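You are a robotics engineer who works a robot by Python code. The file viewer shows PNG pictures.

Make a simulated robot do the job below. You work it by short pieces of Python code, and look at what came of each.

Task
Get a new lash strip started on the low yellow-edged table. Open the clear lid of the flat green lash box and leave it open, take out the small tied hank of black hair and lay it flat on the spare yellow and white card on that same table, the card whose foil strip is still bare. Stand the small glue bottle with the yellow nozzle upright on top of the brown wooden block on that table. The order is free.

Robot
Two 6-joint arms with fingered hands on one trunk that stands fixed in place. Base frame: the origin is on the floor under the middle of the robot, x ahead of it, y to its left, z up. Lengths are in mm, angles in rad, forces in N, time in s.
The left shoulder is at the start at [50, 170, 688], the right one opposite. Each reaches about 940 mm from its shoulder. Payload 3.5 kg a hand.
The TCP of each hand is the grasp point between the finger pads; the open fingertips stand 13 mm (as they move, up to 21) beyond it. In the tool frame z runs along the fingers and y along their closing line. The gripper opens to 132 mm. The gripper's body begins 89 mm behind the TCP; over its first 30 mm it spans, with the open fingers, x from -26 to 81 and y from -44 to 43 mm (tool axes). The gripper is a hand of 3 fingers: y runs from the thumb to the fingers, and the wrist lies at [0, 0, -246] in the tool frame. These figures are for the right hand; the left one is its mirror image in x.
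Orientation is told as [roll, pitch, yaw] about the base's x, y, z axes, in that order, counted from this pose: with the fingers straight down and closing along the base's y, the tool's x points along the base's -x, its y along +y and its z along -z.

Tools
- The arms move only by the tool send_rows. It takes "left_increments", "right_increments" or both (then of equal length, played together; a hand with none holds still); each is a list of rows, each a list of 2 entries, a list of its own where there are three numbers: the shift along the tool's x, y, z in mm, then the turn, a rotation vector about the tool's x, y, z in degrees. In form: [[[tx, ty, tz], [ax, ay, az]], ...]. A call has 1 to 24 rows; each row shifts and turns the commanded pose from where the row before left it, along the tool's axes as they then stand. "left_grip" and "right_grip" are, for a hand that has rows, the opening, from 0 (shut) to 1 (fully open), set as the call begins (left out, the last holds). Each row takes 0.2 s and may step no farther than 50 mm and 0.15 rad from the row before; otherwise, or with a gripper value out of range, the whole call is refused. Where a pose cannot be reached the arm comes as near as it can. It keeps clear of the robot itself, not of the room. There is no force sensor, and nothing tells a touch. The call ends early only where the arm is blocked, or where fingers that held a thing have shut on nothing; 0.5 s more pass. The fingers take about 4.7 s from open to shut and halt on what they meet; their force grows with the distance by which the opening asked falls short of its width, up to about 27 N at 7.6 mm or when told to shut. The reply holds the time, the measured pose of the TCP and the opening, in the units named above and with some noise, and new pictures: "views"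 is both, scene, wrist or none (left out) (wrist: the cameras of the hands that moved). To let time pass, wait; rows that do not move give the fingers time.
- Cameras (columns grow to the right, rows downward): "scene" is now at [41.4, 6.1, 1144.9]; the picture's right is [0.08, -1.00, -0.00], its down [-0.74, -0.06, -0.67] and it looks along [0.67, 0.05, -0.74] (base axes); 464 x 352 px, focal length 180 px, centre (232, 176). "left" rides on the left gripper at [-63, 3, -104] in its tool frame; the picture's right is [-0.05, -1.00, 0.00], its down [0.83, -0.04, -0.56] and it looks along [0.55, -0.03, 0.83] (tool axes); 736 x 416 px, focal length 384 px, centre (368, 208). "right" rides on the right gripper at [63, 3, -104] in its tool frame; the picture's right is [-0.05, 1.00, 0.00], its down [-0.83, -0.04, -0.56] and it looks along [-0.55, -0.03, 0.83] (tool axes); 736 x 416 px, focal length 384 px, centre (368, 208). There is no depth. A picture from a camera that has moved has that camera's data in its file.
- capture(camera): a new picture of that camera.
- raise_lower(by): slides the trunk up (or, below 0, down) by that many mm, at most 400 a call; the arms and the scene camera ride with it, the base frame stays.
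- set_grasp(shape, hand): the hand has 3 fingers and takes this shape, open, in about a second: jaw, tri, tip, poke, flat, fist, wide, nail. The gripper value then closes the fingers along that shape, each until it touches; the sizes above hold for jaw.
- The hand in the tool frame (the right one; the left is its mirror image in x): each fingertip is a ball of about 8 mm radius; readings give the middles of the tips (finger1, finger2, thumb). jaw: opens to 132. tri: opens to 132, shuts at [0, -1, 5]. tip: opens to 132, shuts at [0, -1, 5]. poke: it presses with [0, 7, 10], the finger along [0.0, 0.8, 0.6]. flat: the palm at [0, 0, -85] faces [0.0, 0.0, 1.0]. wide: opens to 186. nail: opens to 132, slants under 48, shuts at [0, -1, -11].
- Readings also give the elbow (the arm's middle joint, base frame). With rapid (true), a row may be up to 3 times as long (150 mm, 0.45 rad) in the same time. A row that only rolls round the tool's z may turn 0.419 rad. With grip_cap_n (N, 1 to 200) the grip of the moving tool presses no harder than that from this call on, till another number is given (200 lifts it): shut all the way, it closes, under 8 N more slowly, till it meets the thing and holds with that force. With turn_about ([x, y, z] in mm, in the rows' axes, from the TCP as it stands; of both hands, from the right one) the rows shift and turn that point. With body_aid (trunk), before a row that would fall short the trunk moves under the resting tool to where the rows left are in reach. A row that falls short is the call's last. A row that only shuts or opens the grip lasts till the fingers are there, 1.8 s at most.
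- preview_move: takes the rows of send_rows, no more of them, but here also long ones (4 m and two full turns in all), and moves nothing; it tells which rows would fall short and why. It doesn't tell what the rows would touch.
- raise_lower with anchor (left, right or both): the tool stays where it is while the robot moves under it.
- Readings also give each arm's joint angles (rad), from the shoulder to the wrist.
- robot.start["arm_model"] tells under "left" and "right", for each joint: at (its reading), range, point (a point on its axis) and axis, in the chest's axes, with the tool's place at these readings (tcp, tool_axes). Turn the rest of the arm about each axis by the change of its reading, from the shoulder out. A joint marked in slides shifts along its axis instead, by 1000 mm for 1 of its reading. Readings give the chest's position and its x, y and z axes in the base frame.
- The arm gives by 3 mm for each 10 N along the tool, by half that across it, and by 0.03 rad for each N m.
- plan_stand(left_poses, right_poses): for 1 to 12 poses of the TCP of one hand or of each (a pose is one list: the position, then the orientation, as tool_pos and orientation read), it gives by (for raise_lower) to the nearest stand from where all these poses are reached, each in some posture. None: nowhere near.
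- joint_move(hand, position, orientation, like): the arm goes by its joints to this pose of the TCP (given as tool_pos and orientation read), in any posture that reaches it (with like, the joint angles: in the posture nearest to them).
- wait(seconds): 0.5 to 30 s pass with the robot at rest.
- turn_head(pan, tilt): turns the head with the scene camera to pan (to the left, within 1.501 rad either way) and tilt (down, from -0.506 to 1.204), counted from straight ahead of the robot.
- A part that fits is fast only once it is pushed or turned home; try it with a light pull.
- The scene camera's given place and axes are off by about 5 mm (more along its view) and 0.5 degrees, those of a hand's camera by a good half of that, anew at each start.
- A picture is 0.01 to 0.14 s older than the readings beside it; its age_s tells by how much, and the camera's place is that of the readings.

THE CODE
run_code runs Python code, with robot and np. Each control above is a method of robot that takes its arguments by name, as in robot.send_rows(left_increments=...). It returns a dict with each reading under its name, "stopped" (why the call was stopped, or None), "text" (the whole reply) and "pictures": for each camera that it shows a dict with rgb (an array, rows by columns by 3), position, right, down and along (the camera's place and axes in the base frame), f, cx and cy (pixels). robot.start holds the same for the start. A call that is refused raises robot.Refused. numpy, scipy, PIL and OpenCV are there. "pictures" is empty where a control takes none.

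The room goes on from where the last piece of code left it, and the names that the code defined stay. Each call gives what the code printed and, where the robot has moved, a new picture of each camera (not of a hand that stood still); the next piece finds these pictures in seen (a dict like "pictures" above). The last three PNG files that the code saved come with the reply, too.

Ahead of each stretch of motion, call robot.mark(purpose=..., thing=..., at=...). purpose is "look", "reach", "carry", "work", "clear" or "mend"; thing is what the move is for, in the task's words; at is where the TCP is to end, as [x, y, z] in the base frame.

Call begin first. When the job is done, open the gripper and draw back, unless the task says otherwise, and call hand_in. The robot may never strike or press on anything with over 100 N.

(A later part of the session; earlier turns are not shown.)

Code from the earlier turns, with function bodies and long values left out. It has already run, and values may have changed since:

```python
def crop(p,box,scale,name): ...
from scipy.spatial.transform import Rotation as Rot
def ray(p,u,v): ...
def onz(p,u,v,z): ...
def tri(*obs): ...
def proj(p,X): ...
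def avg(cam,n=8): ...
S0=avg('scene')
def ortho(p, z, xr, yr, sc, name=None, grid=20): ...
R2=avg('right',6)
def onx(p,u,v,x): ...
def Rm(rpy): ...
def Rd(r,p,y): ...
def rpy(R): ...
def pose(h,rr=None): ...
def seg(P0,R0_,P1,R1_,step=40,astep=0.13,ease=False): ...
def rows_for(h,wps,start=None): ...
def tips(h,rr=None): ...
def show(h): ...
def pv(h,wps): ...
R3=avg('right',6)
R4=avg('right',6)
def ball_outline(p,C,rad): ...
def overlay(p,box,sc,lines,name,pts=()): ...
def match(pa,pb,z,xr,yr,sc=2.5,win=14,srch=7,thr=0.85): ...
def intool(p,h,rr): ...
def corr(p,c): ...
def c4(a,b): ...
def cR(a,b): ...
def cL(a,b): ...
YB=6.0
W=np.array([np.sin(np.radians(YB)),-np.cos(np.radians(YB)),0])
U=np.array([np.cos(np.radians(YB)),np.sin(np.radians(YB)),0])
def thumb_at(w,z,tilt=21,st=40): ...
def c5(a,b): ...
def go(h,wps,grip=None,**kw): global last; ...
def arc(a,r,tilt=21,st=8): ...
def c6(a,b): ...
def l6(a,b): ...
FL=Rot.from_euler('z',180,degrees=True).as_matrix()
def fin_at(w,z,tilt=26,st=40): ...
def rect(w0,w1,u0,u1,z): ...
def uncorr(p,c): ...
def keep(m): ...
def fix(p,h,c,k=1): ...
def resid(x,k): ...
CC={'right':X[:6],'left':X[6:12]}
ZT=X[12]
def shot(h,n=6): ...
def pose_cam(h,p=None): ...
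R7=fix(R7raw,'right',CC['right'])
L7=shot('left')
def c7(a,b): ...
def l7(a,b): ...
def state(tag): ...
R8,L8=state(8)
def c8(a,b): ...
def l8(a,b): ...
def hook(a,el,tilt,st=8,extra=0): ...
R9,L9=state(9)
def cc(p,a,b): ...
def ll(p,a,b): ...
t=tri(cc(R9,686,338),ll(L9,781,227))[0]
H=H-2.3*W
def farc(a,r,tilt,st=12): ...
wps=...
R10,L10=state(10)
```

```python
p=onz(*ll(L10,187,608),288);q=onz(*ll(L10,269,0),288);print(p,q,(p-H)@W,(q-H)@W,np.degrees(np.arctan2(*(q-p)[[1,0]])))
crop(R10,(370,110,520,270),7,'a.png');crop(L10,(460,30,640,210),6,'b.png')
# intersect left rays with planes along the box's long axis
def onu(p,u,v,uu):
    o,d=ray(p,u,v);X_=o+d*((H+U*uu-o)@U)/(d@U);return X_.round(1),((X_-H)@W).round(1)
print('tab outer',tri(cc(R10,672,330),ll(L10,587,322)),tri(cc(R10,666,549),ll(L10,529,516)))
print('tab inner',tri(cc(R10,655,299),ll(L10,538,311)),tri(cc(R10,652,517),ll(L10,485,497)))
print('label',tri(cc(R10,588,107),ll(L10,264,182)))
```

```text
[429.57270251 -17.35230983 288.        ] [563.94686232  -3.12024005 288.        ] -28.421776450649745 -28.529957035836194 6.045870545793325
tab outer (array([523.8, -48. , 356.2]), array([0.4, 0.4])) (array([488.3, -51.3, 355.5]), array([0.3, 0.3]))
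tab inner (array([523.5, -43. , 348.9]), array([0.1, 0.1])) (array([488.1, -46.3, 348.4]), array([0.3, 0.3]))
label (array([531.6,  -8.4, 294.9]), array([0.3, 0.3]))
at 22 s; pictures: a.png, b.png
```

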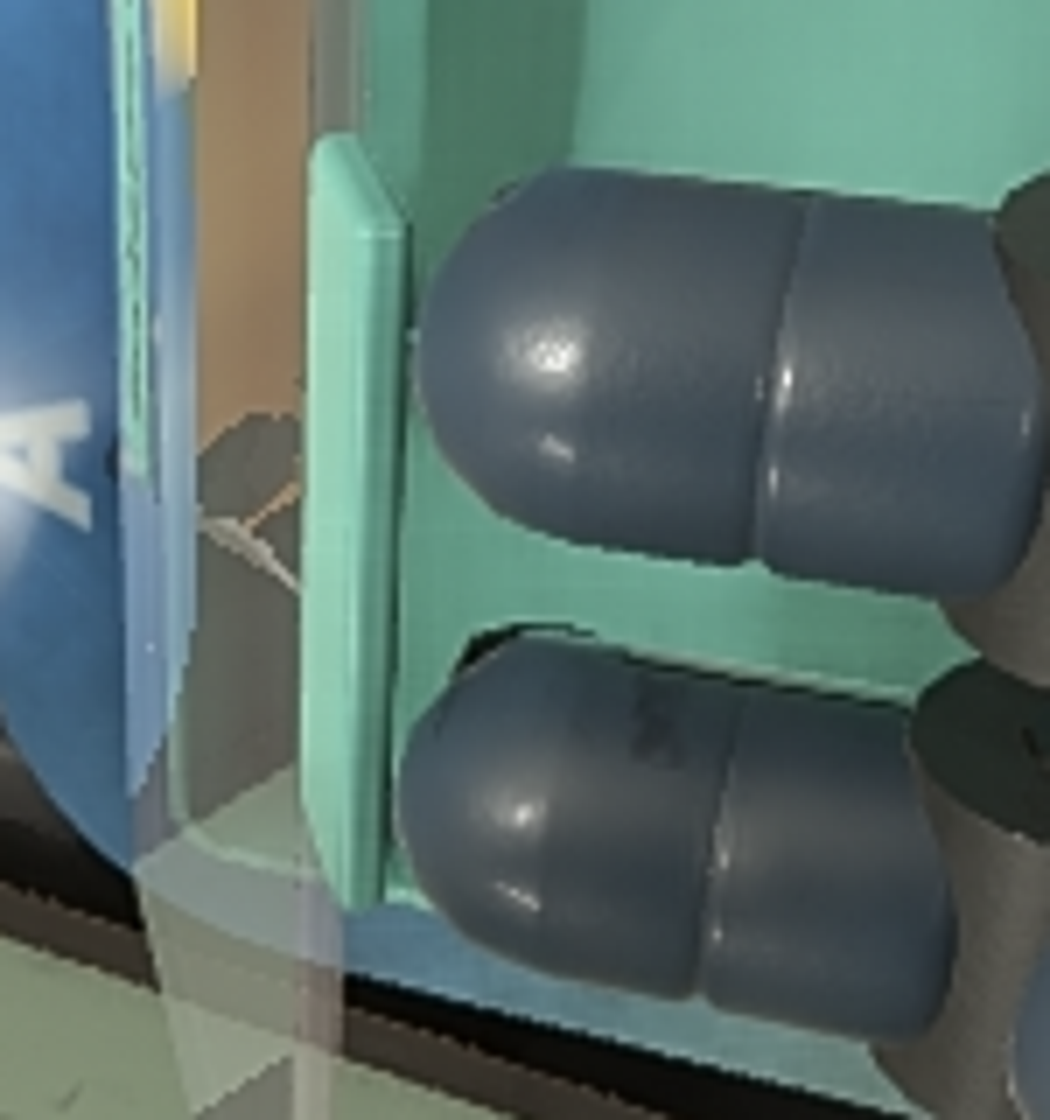

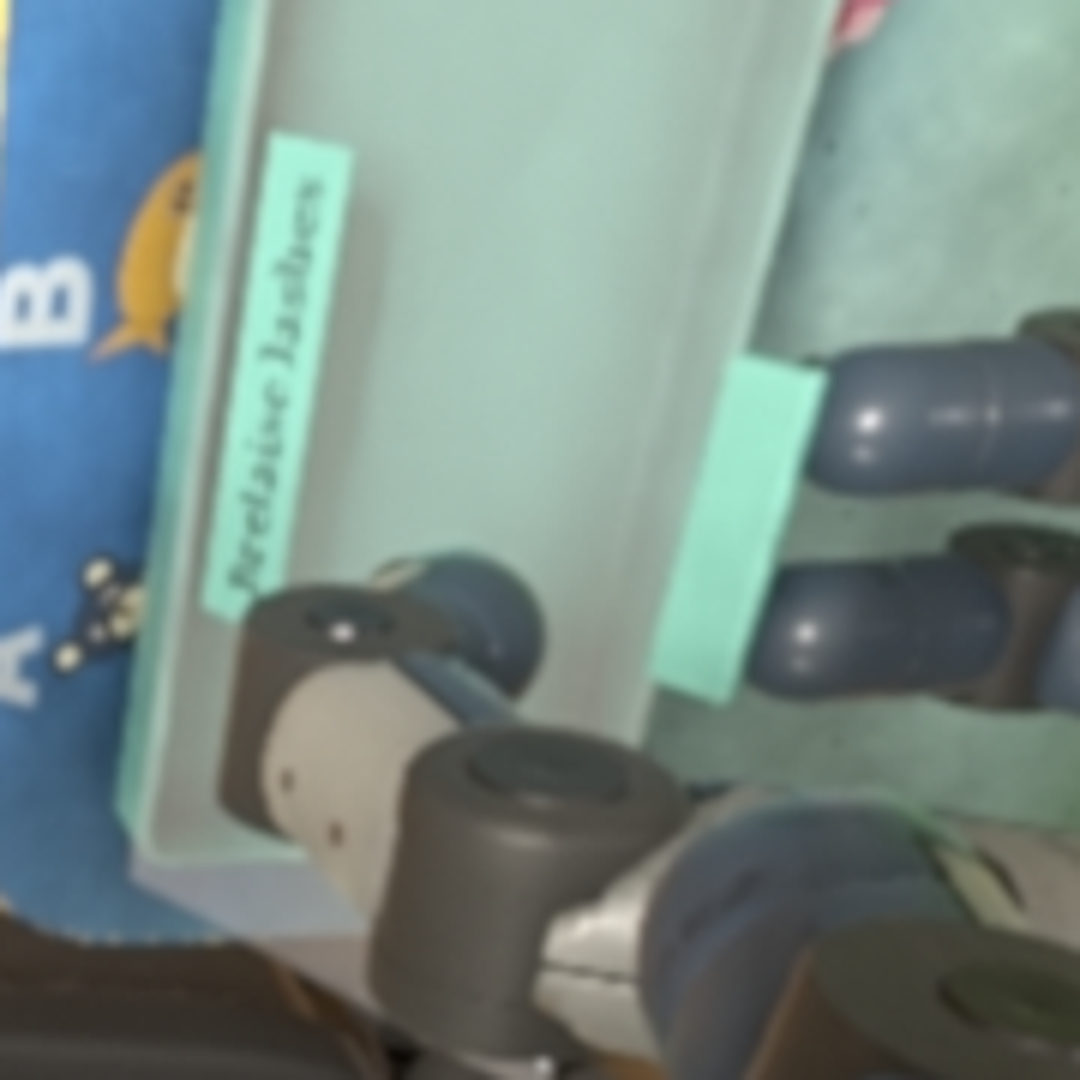

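```python
H=H-28.5*W
P,R=pose_cam('right')
robot.mark(purpose="mend",thing="clear lid of the lash box",at=(P+R@[0,16.5,8]).round(0).tolist())
go('right',[(P+R@[0,10,0],R,5),(P+R@[0,16.5,2],R,4)],grip=24/132)
R11,L11=state(11)
```

```text
t 23.4 stopped None right [504.4, -43.9, 345.0] [ -26.4   -0.2 -174.2] w 23.7
 tips tool [[12.0, 19.2, -10.9], [-12.0, 19.2, -10.5], [0.0, -21.7, -12.1]]  base [[518.6, -64.6, 346.2], [494.7, -66.9, 345.9], [503.1, -29.9, 365.5]]  q [-0.037, 1.316, 0.0, 0.063, 0.468, -1.375, 1.401] chest [0.3, -0.1, 687.1]
settled [503.5 -43.2 345.6] [ -26.38   -0.23 -174.16] finger w,u,z 62.7 -0.6 343.0
at 23 s; pictures: scene, right, a.png, b.png
```

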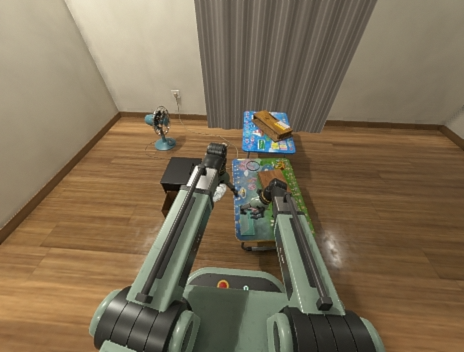

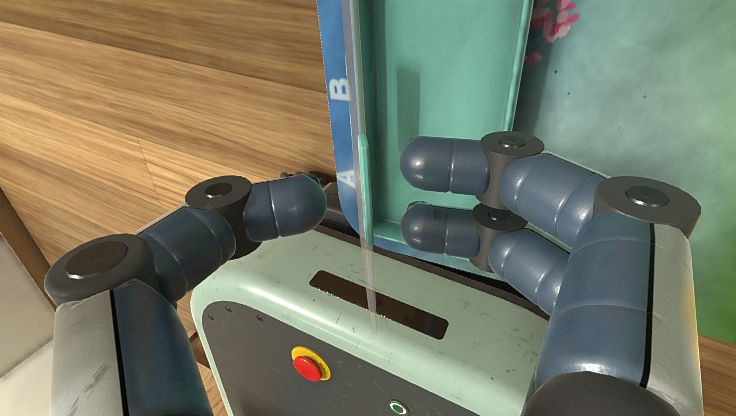

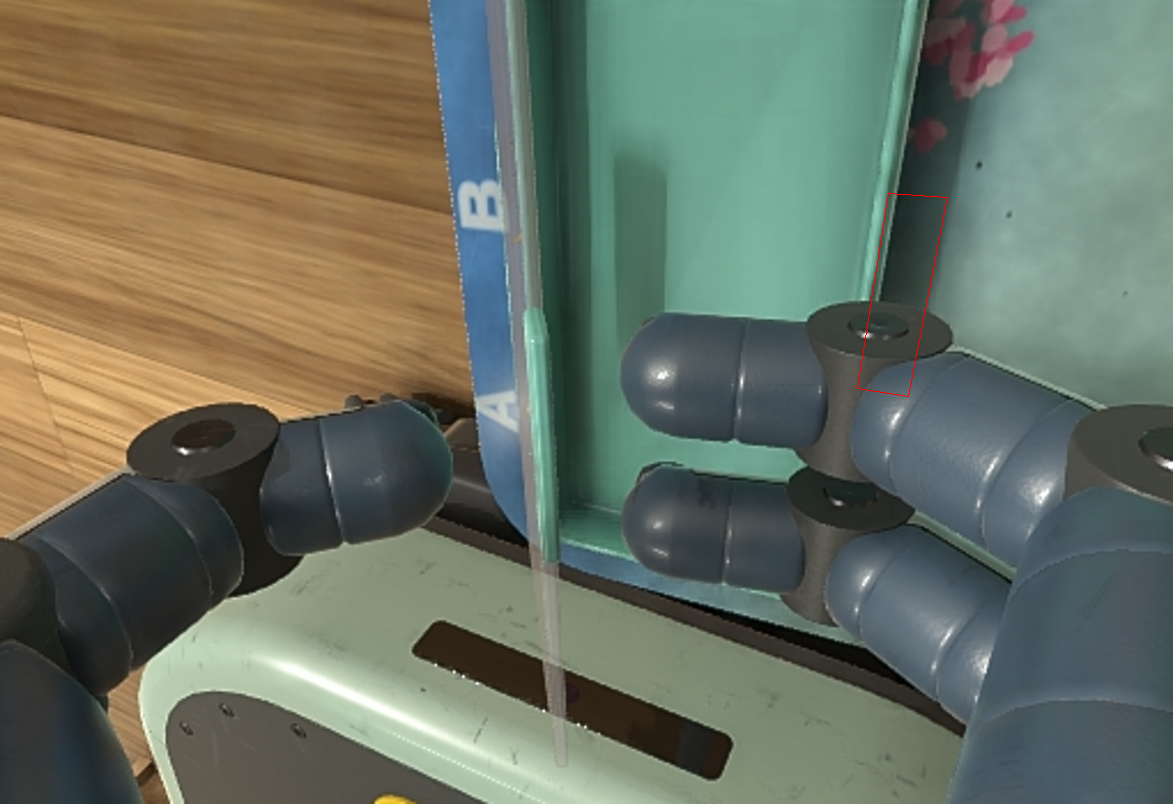

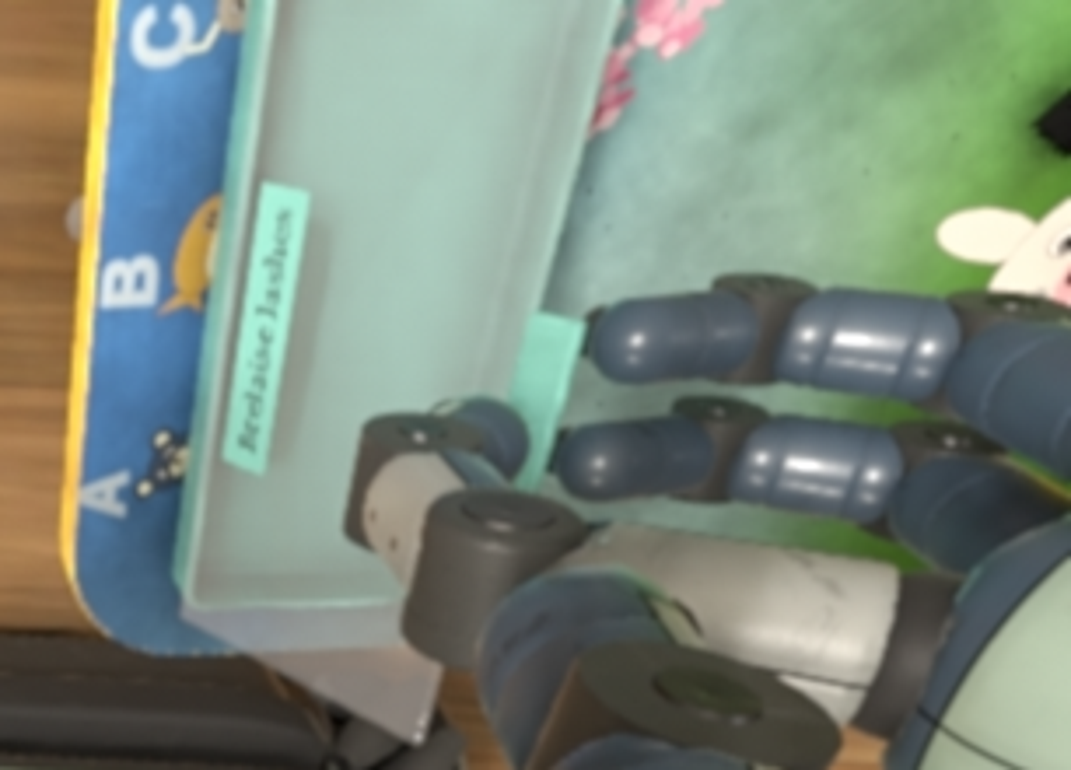

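```python
PN=np.array([0,-1,-11.])
P,R=pose_cam('right');Q=P+R@PN
Q2=Q-6*(np.cos(np.radians(59))*W+[0,0,np.sin(np.radians(59))]);R2_=Rd(30,0,YB)@FL
go('right',[(Q2-R2_@PN,R2_,4)])
last=robot.send_rows(right_increments=[[[0,0,0],[0,0,0]]],right_grip=0,grip_cap_n=6);show('right')
R12,L12=state(12)
R4f,R3f=fix(R4,'right',CC['right']),fix(R3,'right',CC['right'])
def b4(a,b): return (R4f,430+a/7,270+b/7)
def b3(a,b): return (R3f,656+a/9,150+b/9)
def sc_(a,b): return (S0,222+a/10,150+b/10)
print('base',onz(*b4(268,265),ZT),onz(*b3(385,350),ZT),onz(*sc_(217,455),ZT))
print('block bottom',onz(R3f,330+265/2.5,525/2.5,ZT),onz(R4f,292,336,ZT))
B=onz(R3f,330+265/2.5,525/2.5,ZT)
for z in (295,300,305,310,315): print(z,onz(R3f,330+277/2.5,577/2.5,z),onz(R3f,330+352/2.5,870/2.5,z),onz(*sc_(697,430),z),onz(*sc_(452,472),z),onz(*sc_(360,222),z),onz(*sc_(587,195),z))
```

```text
t 24.4 stopped None right [504.9, -41.1, 340.8] [ -29.7    0.2 -173.8] w 23.2
 tips tool [[12.0, 19.6, -11.2], [-11.8, 20.0, -10.7], [0.0, -21.7, -12.1]]  base [[519.3, -62.2, 340.9], [495.6, -64.9, 340.1], [503.4, -28.3, 362.1]]  q [-0.017, 1.293, 0.0, 0.065, 0.527, -1.372, 1.353] chest [0.4, -0.1, 687.1]
t 26.2 stopped None right [504.5, -41.0, 340.6] [ -29.6    0.2 -173.8] w 0.0
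 tips tool [[12.3, 5.6, -10.7], [-11.9, 6.0, -10.8], [0.0, -9.9, -11.3]]  base [[517.8, -49.8, 347.2], [493.8, -52.8, 347.0], [504.1, -38.0, 355.3]]  q [-0.017, 1.292, 0.0, 0.065, 0.527, -1.37, 1.353] chest [0.4, -0.1, 687.1]
settled [503.5 -40.3 340.5] [ -29.75    0.2  -173.76] finger w,u,z 59.6 -0.1 336.1
base [681.88891331 -19.71378586 269.35935026] [680.28769055 -20.91036524 269.35935026] [685.41528936 -13.11881845 269.35935026]
block bottom [ 692.89836469 -299.88570017  269.35935026] [ 658.21793488 -158.98885738  269.35935026]
295 [ 702.50507335 -298.05893661  295.        ] [ 904.14631811 -247.38378811  295.        ] [ 706.8625086  -293.58501644  295.        ] [ 665.10819716 -148.23357498  295.        ] [861.06761306 -98.93616129 295.        ] [ 897.58791383 -249.00382859  295.        ]
300 [ 698.66731721 -299.02625068  300.        ] [ 897.23331323 -249.12395342  300.        ] [ 702.94756267 -291.82195598  300.        ] [ 661.43889372 -147.3256236   300.        ] [856.24547156 -98.31822882 300.        ] [ 892.55092175 -247.50304127  300.        ]
305 [ 694.82956107 -299.99356475  305.        ] [ 890.32030836 -250.86411872  305.        ] [ 699.03261674 -290.05889552  305.        ] [ 657.76959029 -146.41767222  305.        ] [851.42333005 -97.70029635 305.        ] [ 887.51392967 -246.00225395  305.        ]
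310 [ 690.99180493 -300.96087881  310.        ] [ 883.40730349 -252.60428403  310.        ] [ 695.11767082 -288.29583507  310.        ] [ 654.10028686 -145.50972085  310.        ] [846.60118855 -97.08236388 310.        ] [ 882.47693759 -244.50146663  310.        ]
315 [ 687.15404879 -301.92819288  315.        ] [ 876.49429861 -254.34444934  315.        ] [ 691.20272489 -286.53277461  315.        ] [ 650.43098343 -144.60176947  315.        ] [841.77904704 -96.46443141 315.        ] [ 877.43994551 -243.00067931  315.        ]
at 26 s; pictures: scene, right, a.png, b.png
```

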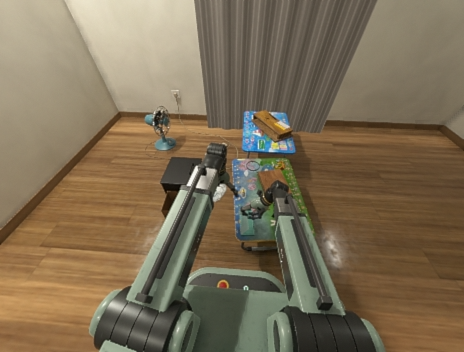

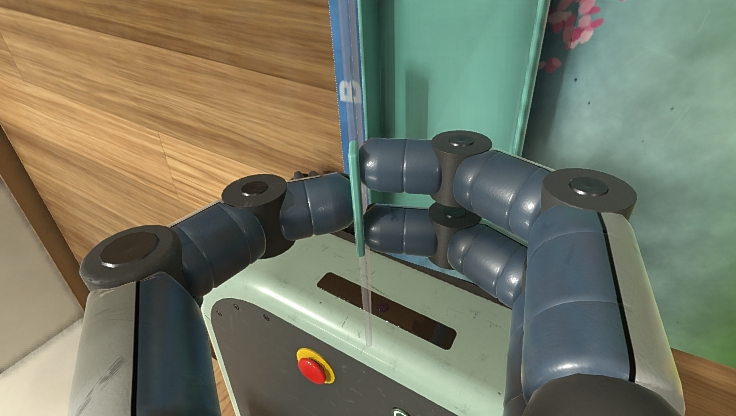

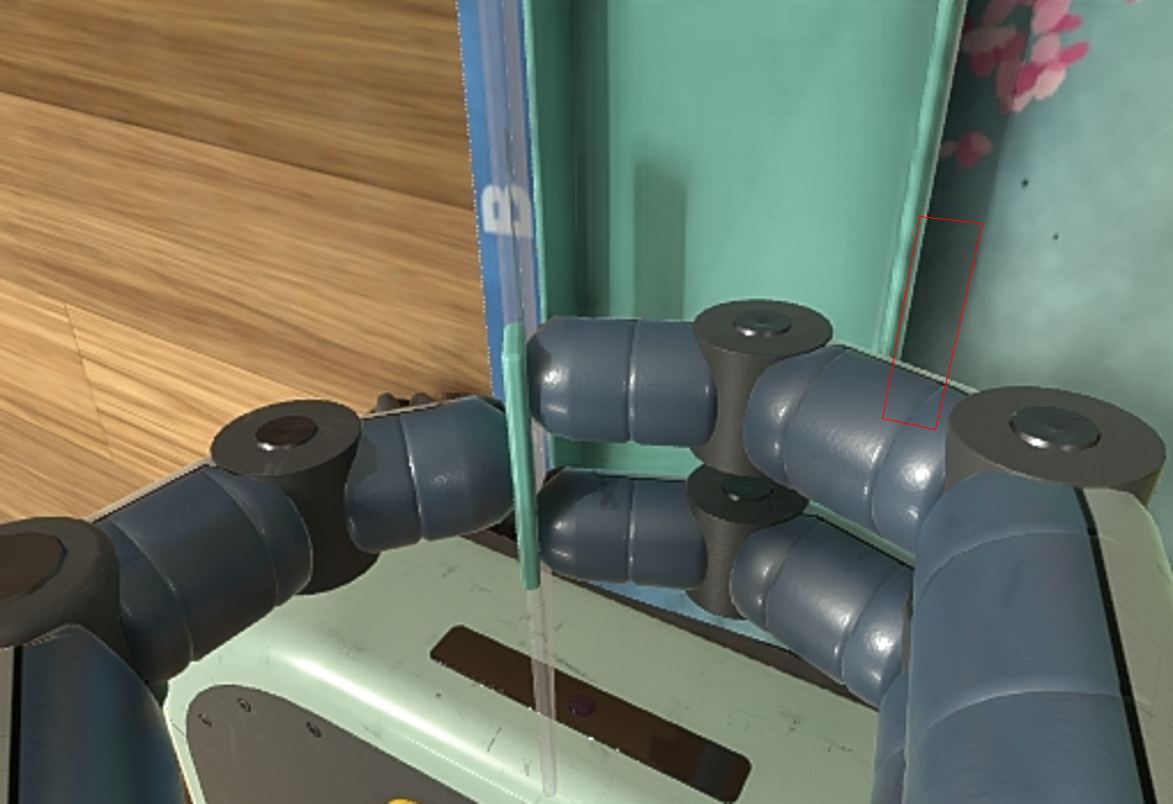

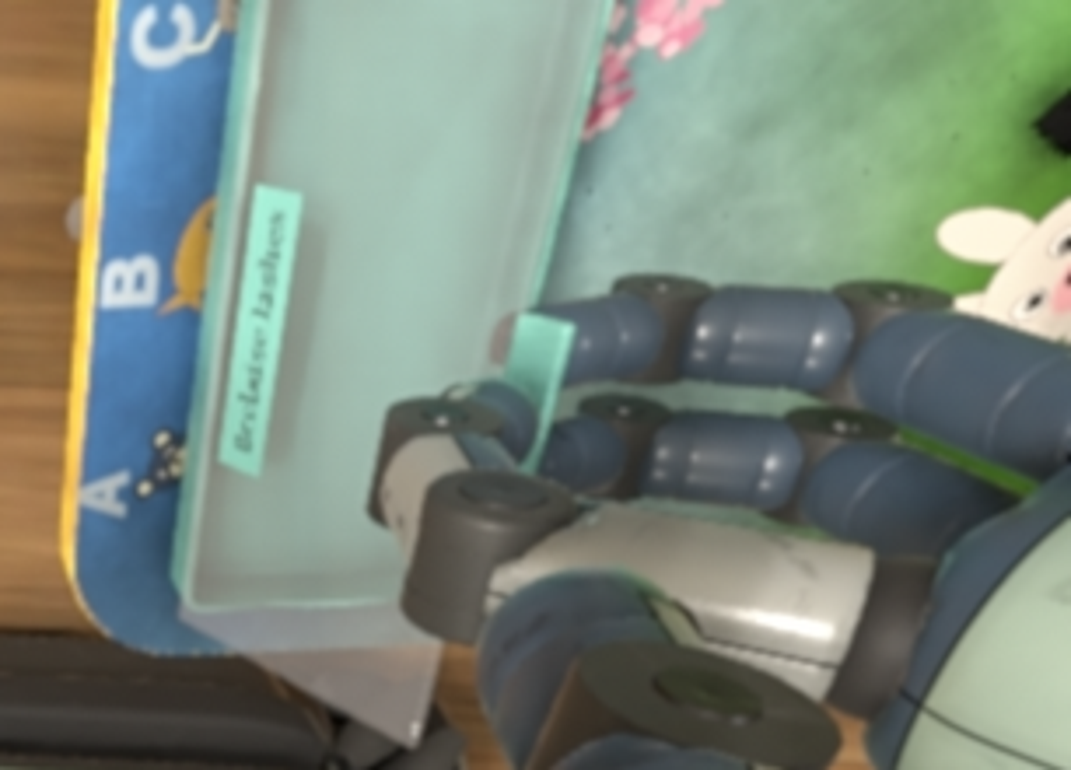

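```python
P,R=pose_cam('right');Hh=H-0.7*W
def swing(d,t,lift):
    G=Rot.from_rotvec(-np.radians(d)*U).as_matrix()
    return (Hh+G@(P-Hh)+W*t+[0,0,lift],G@R,12)
wps=[swing(31*k,51*k,0.7*k) for k in (0.06,0.16,0.28,0.4,0.52,0.64,0.76,0.87,0.95,1)]
print(robot.preview_move(right_increments=rows_for('right',wps,(P,R)))['text'],wps[-1][0])
robot.mark(purpose="mend",thing="clear lid of the lash box",at=wps[-1][0].round(0).tolist())
go('right',wps)
H=Hh+51*W
R13,L13=state(13)
```

```text
every row is in reach
right fingertips at the last pose, as now bent (base frame): [[519.0, -63.0, 361.0], [495.0, -66.0, 361.0], [505.0, -49.0, 362.0]] [505.4951279  -59.05113995 349.63189442]
t 28.6 stopped None right [506.5, -59.3, 348.9] [   1.1    0.2 -173.8] w 0.0
 tips tool [[12.3, 5.6, -10.7], [-11.9, 6.0, -10.8], [0.0, -9.9, -11.3]]  base [[519.3, -63.3, 359.7], [495.3, -66.3, 359.8], [505.4, -49.2, 360.0]]  q [-0.25, 1.377, 0.0, 0.059, -0.019, -1.377, 1.716] chest [0.4, -0.1, 687.1]
settled [505.9 -59.4 349.5] [   1.03    0.18 -173.88] finger w,u,z 26.7 0.2 360.6
at 29 s; pictures: scene, right, a.png, b.png
```

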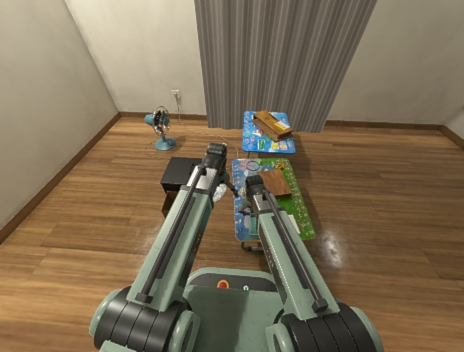

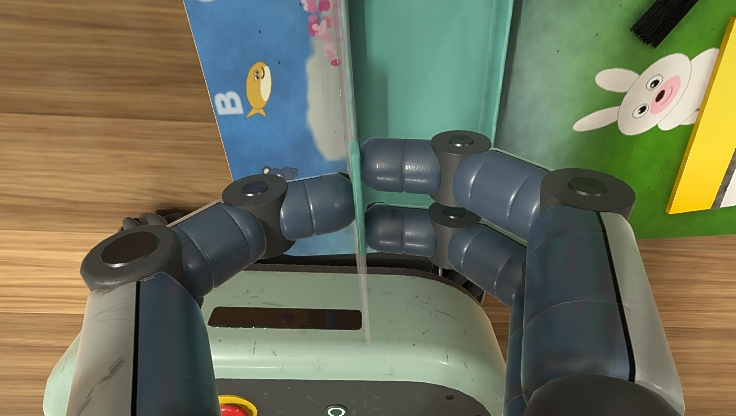

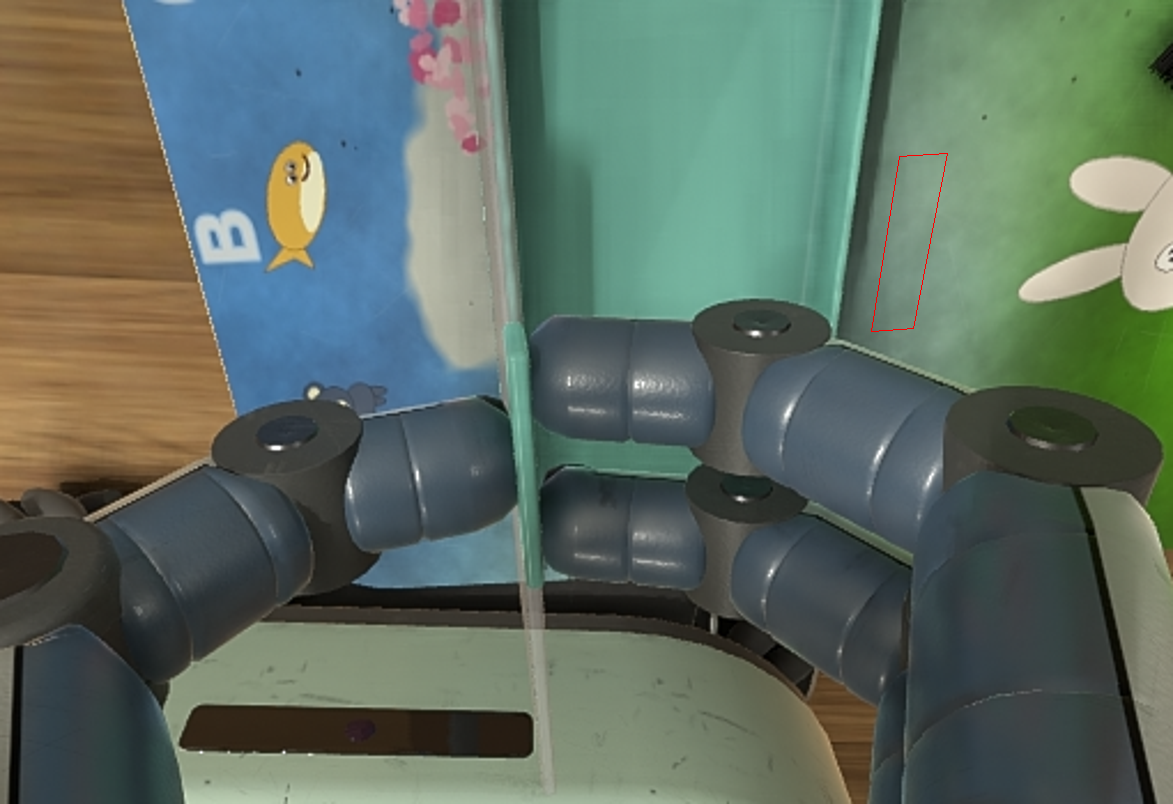

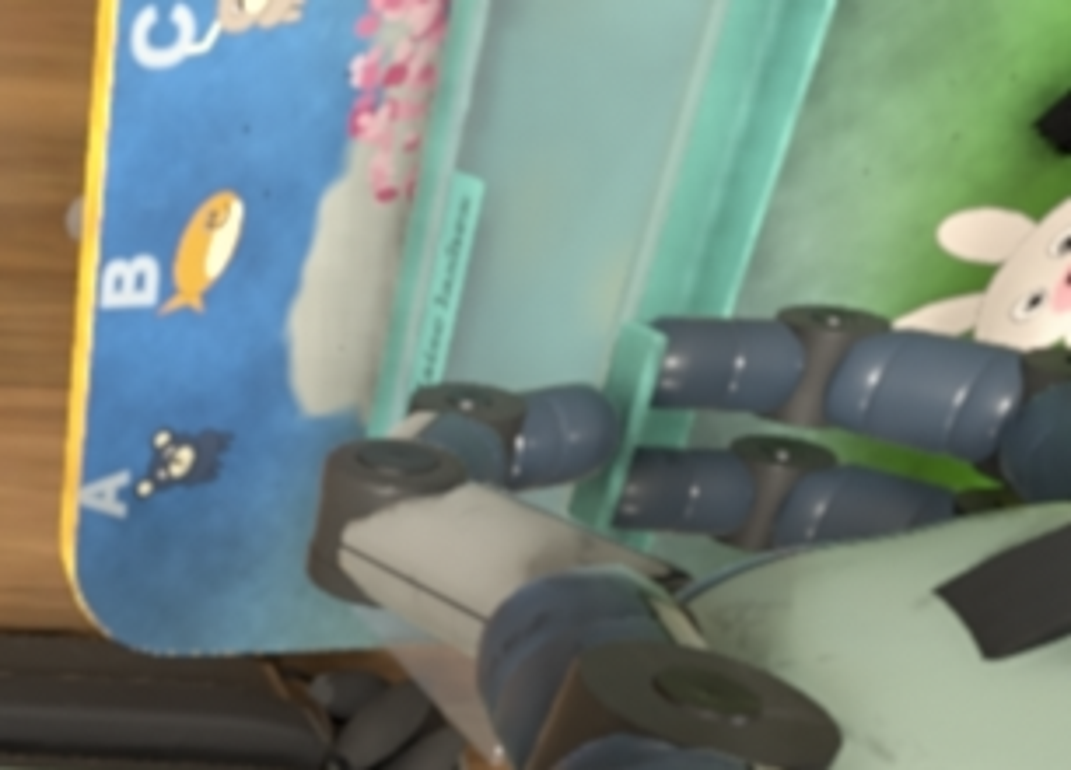

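```python
H=H-5.5*W;FT=np.array([0,20.5,-10.8])
wps=[fin_at(-10,359.5,12,4.5)]
print(robot.preview_move(right_increments=rows_for('right',wps,pose_cam('right')))['text'],wps[-1][0])
robot.mark(purpose="work",thing="clear lid of the lash box",at=wps[-1][0].round(0).tolist())
go('right',wps,grip=26/132)
R14,L14=state(14)
```

```text
every row is in reach
right fingertips at the last pose, as now bent (base frame): [[515.0, -28.0, 363.0], [491.0, -31.0, 363.0], [501.0, -14.0, 367.0]] [501.81605937 -22.25196797 353.19819557]
t 31.0 stopped None right [501.7, -21.2, 352.8] [ -11.9   -0.2 -173.7] w 25.6
 tips tool [[12.0, 21.2, -11.2], [-11.7, 21.7, -11.2], [0.0, -22.7, -11.6]]  base [[516.2, -42.8, 359.4], [492.7, -45.9, 359.3], [499.6, -1.5, 368.8]]  q [-0.213, 1.375, 0.0, 0.058, 0.209, -1.361, 1.634] chest [0.3, -0.1, 687.1]
settled [500.8 -21.5 354.1] [ -11.9    -0.14 -173.82] finger w,u,z -10.9 -0.8 360.4
at 31 s; pictures: scene, right, a.png, b.png
```

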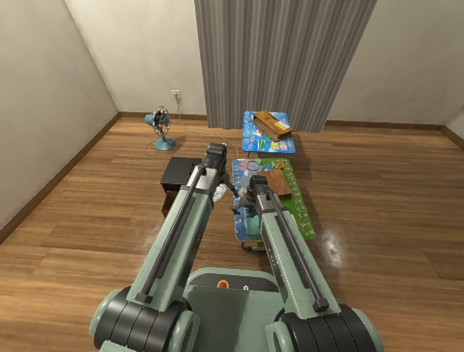

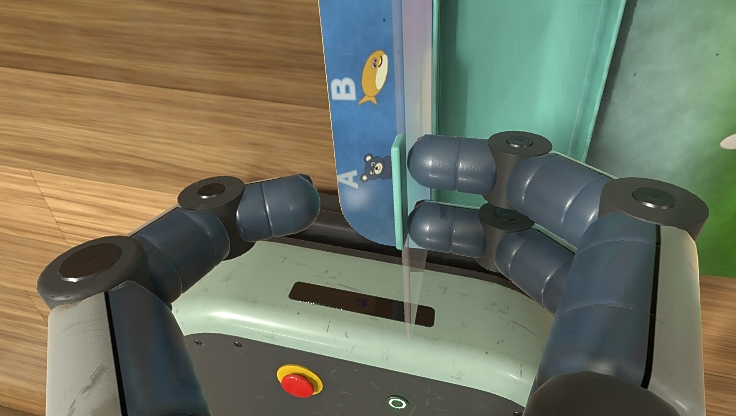

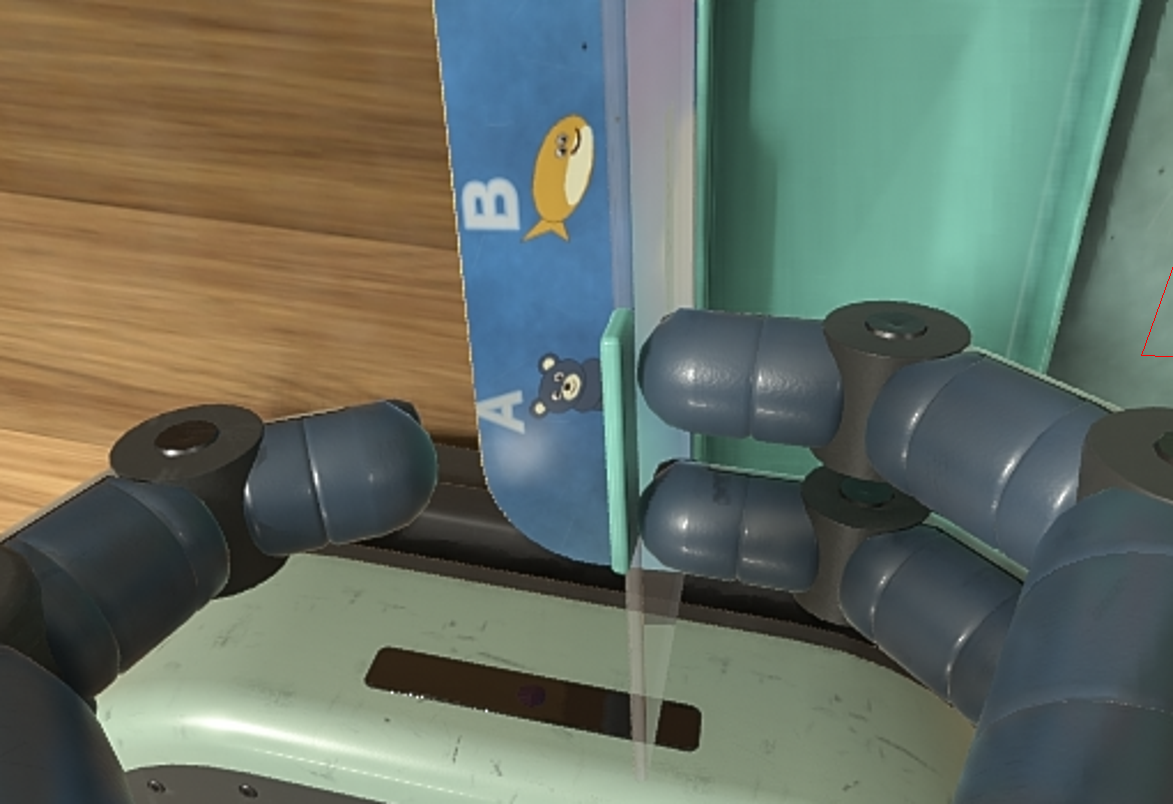

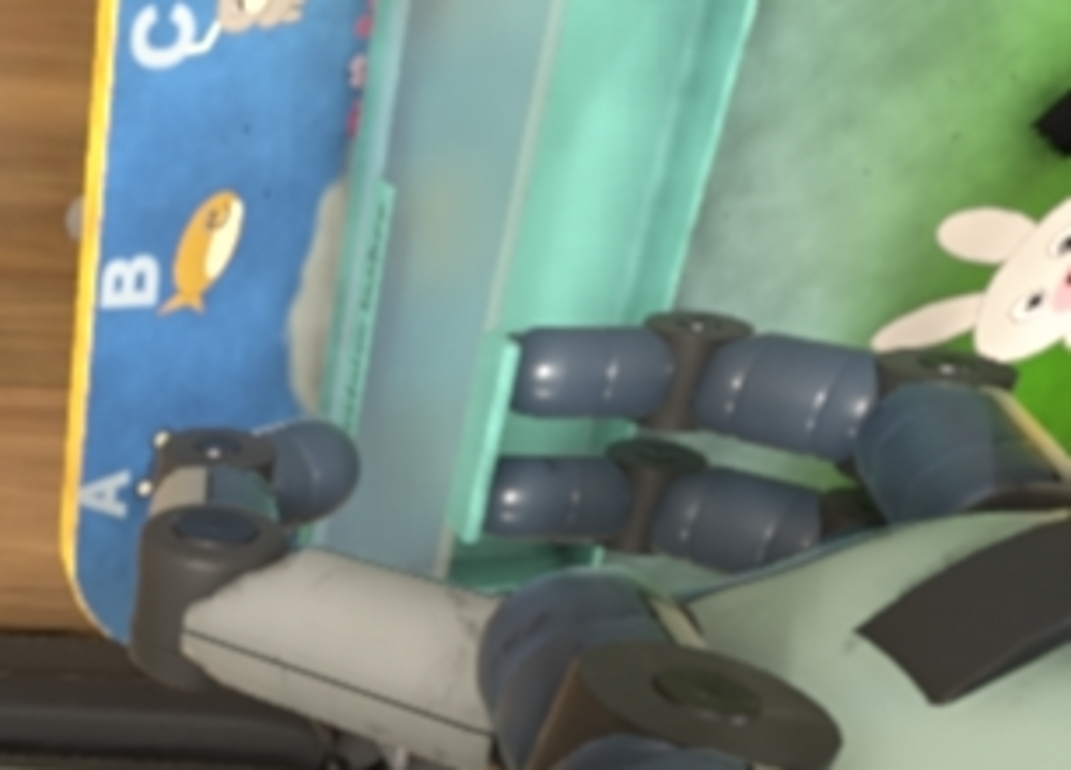

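```python
for Rr,Ll,ra,la,fw in [(R13,L13,(514,355),(661,335),[(838,0),(737,313)]),(R14,L14,(612,342),(511,345),[(757,0),(675,305)])]:
    t=tri(cc(Rr,*ra),ll(Ll,*la));f_=[(onz(*ll(Ll,*q),286.3)-H)@W for q in fw]
    print('tab top',t,(t[0]-H)@W,'front wall',f_, 'angle',np.degrees(np.arctan2(t[0][2]-287,(t[0]-H)@W-(np.mean(f_)-70))))
print('front wall R14',[(onz(*cc(R14,*q),286.3)-H)@W for q in [(1143,0),(1052,372)]], 'back',[(onz(*cc(R14,*q),286.3)-H)@W for q in [(694,100),(693,450)]])
print('front wall R13',[(onz(*cc(R13,*q),286.3)-H)@W for q in [(882,0),(837,335)]])
R2f=fix(R2,'right',CC['right'])
ortho(R2f,273,(520,610),(-240,-150),10,'a.png',10)
ortho(R7,273,(520,610),(-240,-150),10,'b.png',10)
ortho(R13,271,(430,610),(-330,-150),5,'c.png',10)
```

```text
tab top (array([524.4, -55.6, 365.6]), array([0.9, 0.9])) 3.228540553085245 front wall [np.float64(67.55531394055), np.float64(68.99356120711565)] angle 86.39345797021969
tab top (array([520.9, -32. , 364.8]), array([1.2, 1.2])) -20.608025799042792 front wall [np.float64(51.63790028988391), np.float64(54.66994645280209)] angle 92.76832977426704
front wall R14 [np.float64(53.096276250607424), np.float64(55.96349978957645)] back [np.float64(-16.977366955767447), np.float64(-14.122818602556668)]
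front wall R13 [np.float64(68.5782538530703), np.float64(68.92769873603538)]
at 31 s; pictures: a.png, b.png, c.png
```

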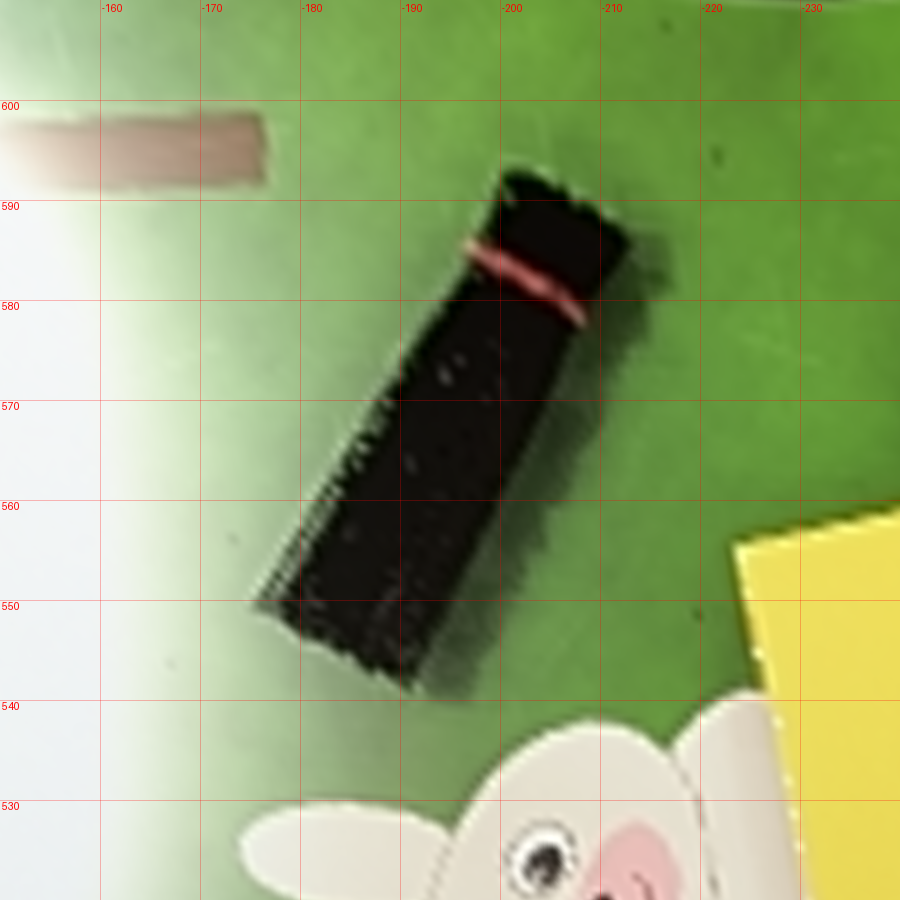

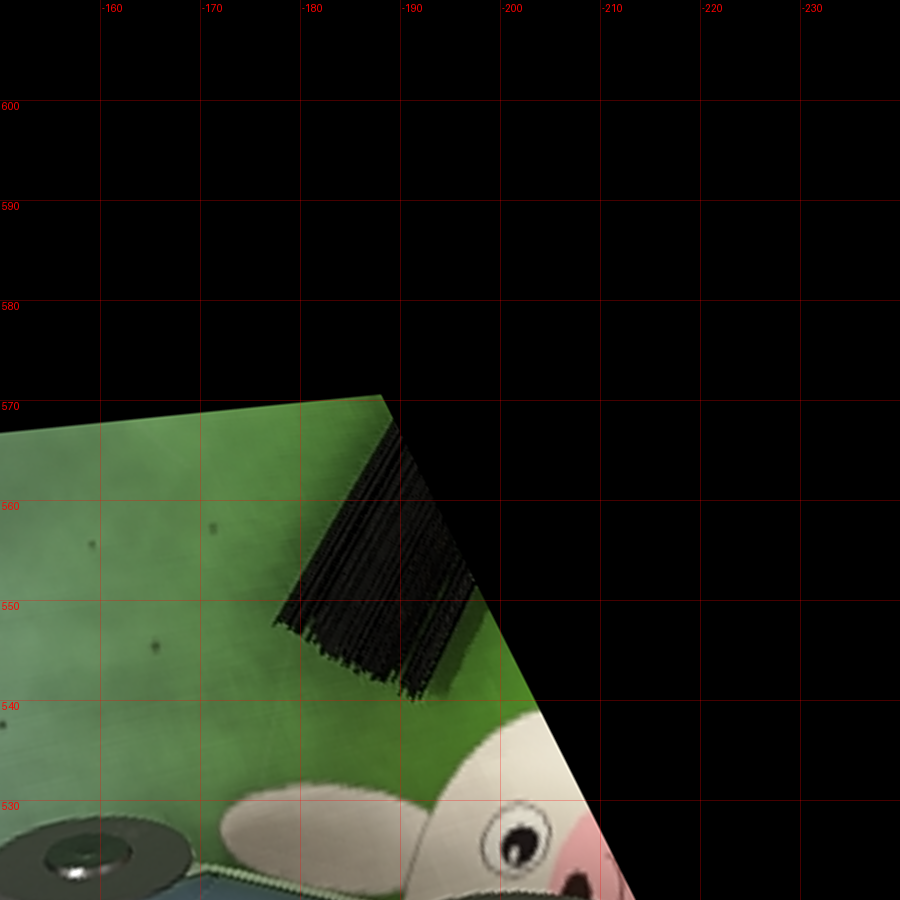

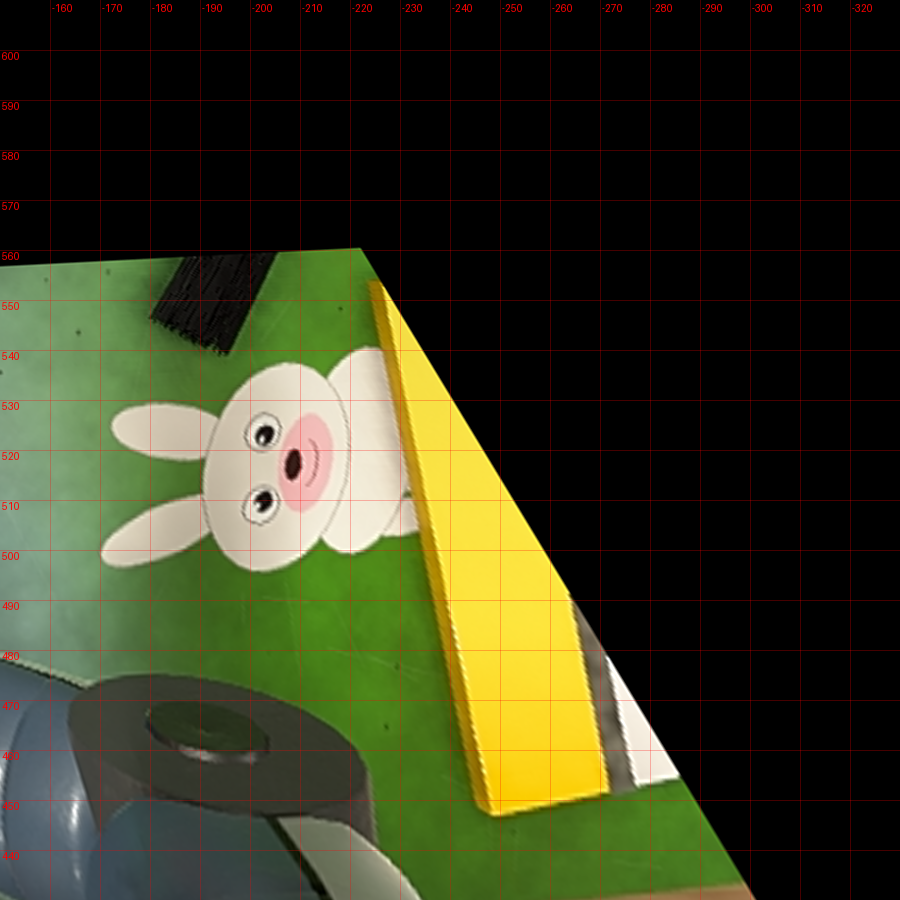

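```python
wps=[fin_at(-24.5,358,21,2.5)]
print(robot.preview_move(right_increments=rows_for('right',wps,pose_cam('right')))['text'],wps[-1][0])
robot.mark(purpose="work",thing="clear lid of the lash box",at=wps[-1][0].round(0).tolist())
go('right',wps)
R15,L15=state(15)
```

```text
every row is in reach
right fingertips at the last pose, as now bent (base frame): [[516.0, -29.0, 358.0], [492.0, -32.0, 358.0], [500.0, 10.0, 374.0]] [500.22604551  -7.12399654 355.26387436]
t 33.6 stopped None right [503.2, -5.9, 356.2] [ -20.7    0.1 -174.1] w 25.6
 tips tool [[12.0, 21.2, -11.2], [-11.7, 21.7, -11.2], [0.0, -22.7, -11.6]]  base [[517.6, -28.3, 359.2], [494.0, -31.2, 359.0], [501.4, 11.1, 375.1]]  q [-0.164, 1.358, 0.0, 0.059, 0.372, -1.351, 1.55] chest [0.3, -0.1, 687.1]
settled [502.   -6.8 356.8] [ -20.89    0.07 -173.97] finger w,u,z -24.6 1.8 359.6
at 34 s; pictures: scene, right, a.png, b.png
```

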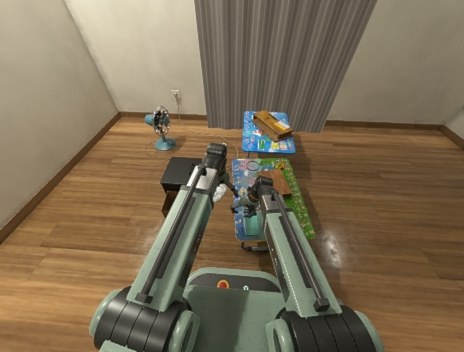

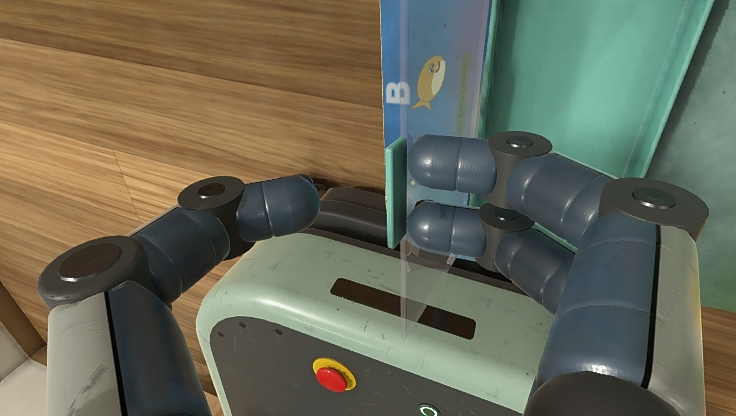

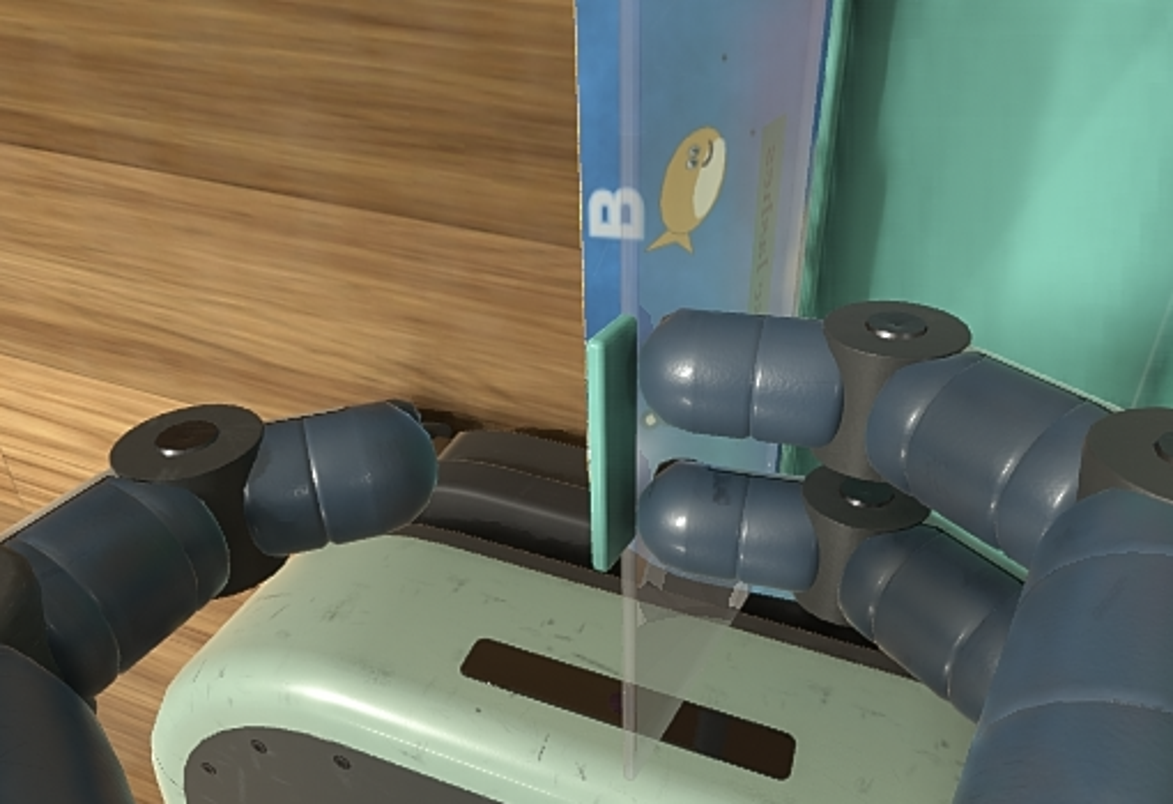

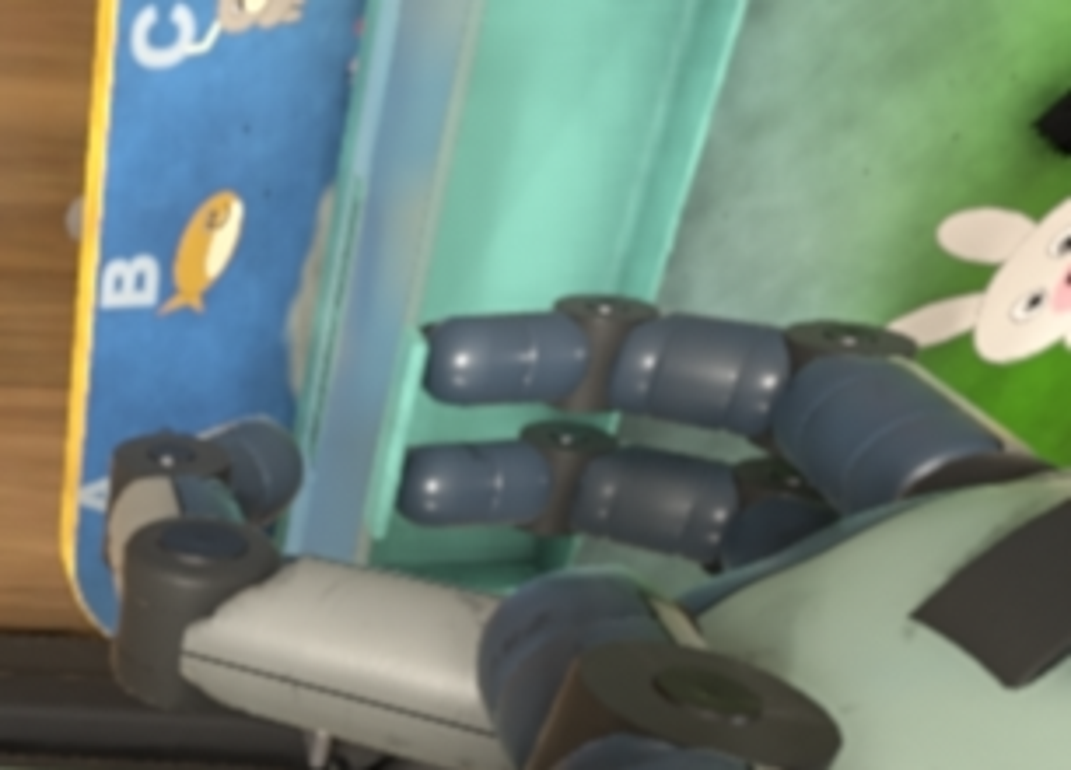

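```python
P,R=pose_cam('right')
YH=-26.7;RH=Rd(0,0,YH)@FL;HK=np.array([567,-195.5,0.])
robot.mark(purpose="reach",thing="small tied hank of black hair",at=[567,-195,268])
wps=[(P+[1,-9,16],R,10),(P+[8,-45,30],Rd(17,0,1)@FL,20),(np.array([530,-115,372.]),Rd(9,0,-11)@FL,26),(np.array([557,-178,325.]),Rd(2,0,-23)@FL,26),(HK+[0,0,293],RH,15)]
go('right',wps)
R16=shot('right');L16=shot('left')
P,R=pose_cam('right');print(P.round(1),np.degrees(rpy(R)).round(2))
ortho(R16,273.5,(520,610),(-240,-150),10,'a.png',10);crop(L16,(430,0,736,220),3.5,'b.png')
```

```text
t 36.9 stopped None right [566.5, -196.4, 290.5] [  0.1  -0.3 153.3] w 25.6
 tips tool [[12.0, 21.2, -11.2], [-11.7, 21.7, -11.2], [0.0, -22.7, -11.6]]  base [[567.8, -220.7, 301.7], [546.4, -210.5, 301.8], [576.8, -176.1, 302.1]]  q [0.051, 1.29, 0.0, 0.119, 0.0, -1.293, 1.984] chest [0.4, -0.2, 687.1]
[ 566.  -196.8  290.7] [ -0.    -0.11 153.43]
at 37 s; pictures: scene, right, a.png, b.png
```

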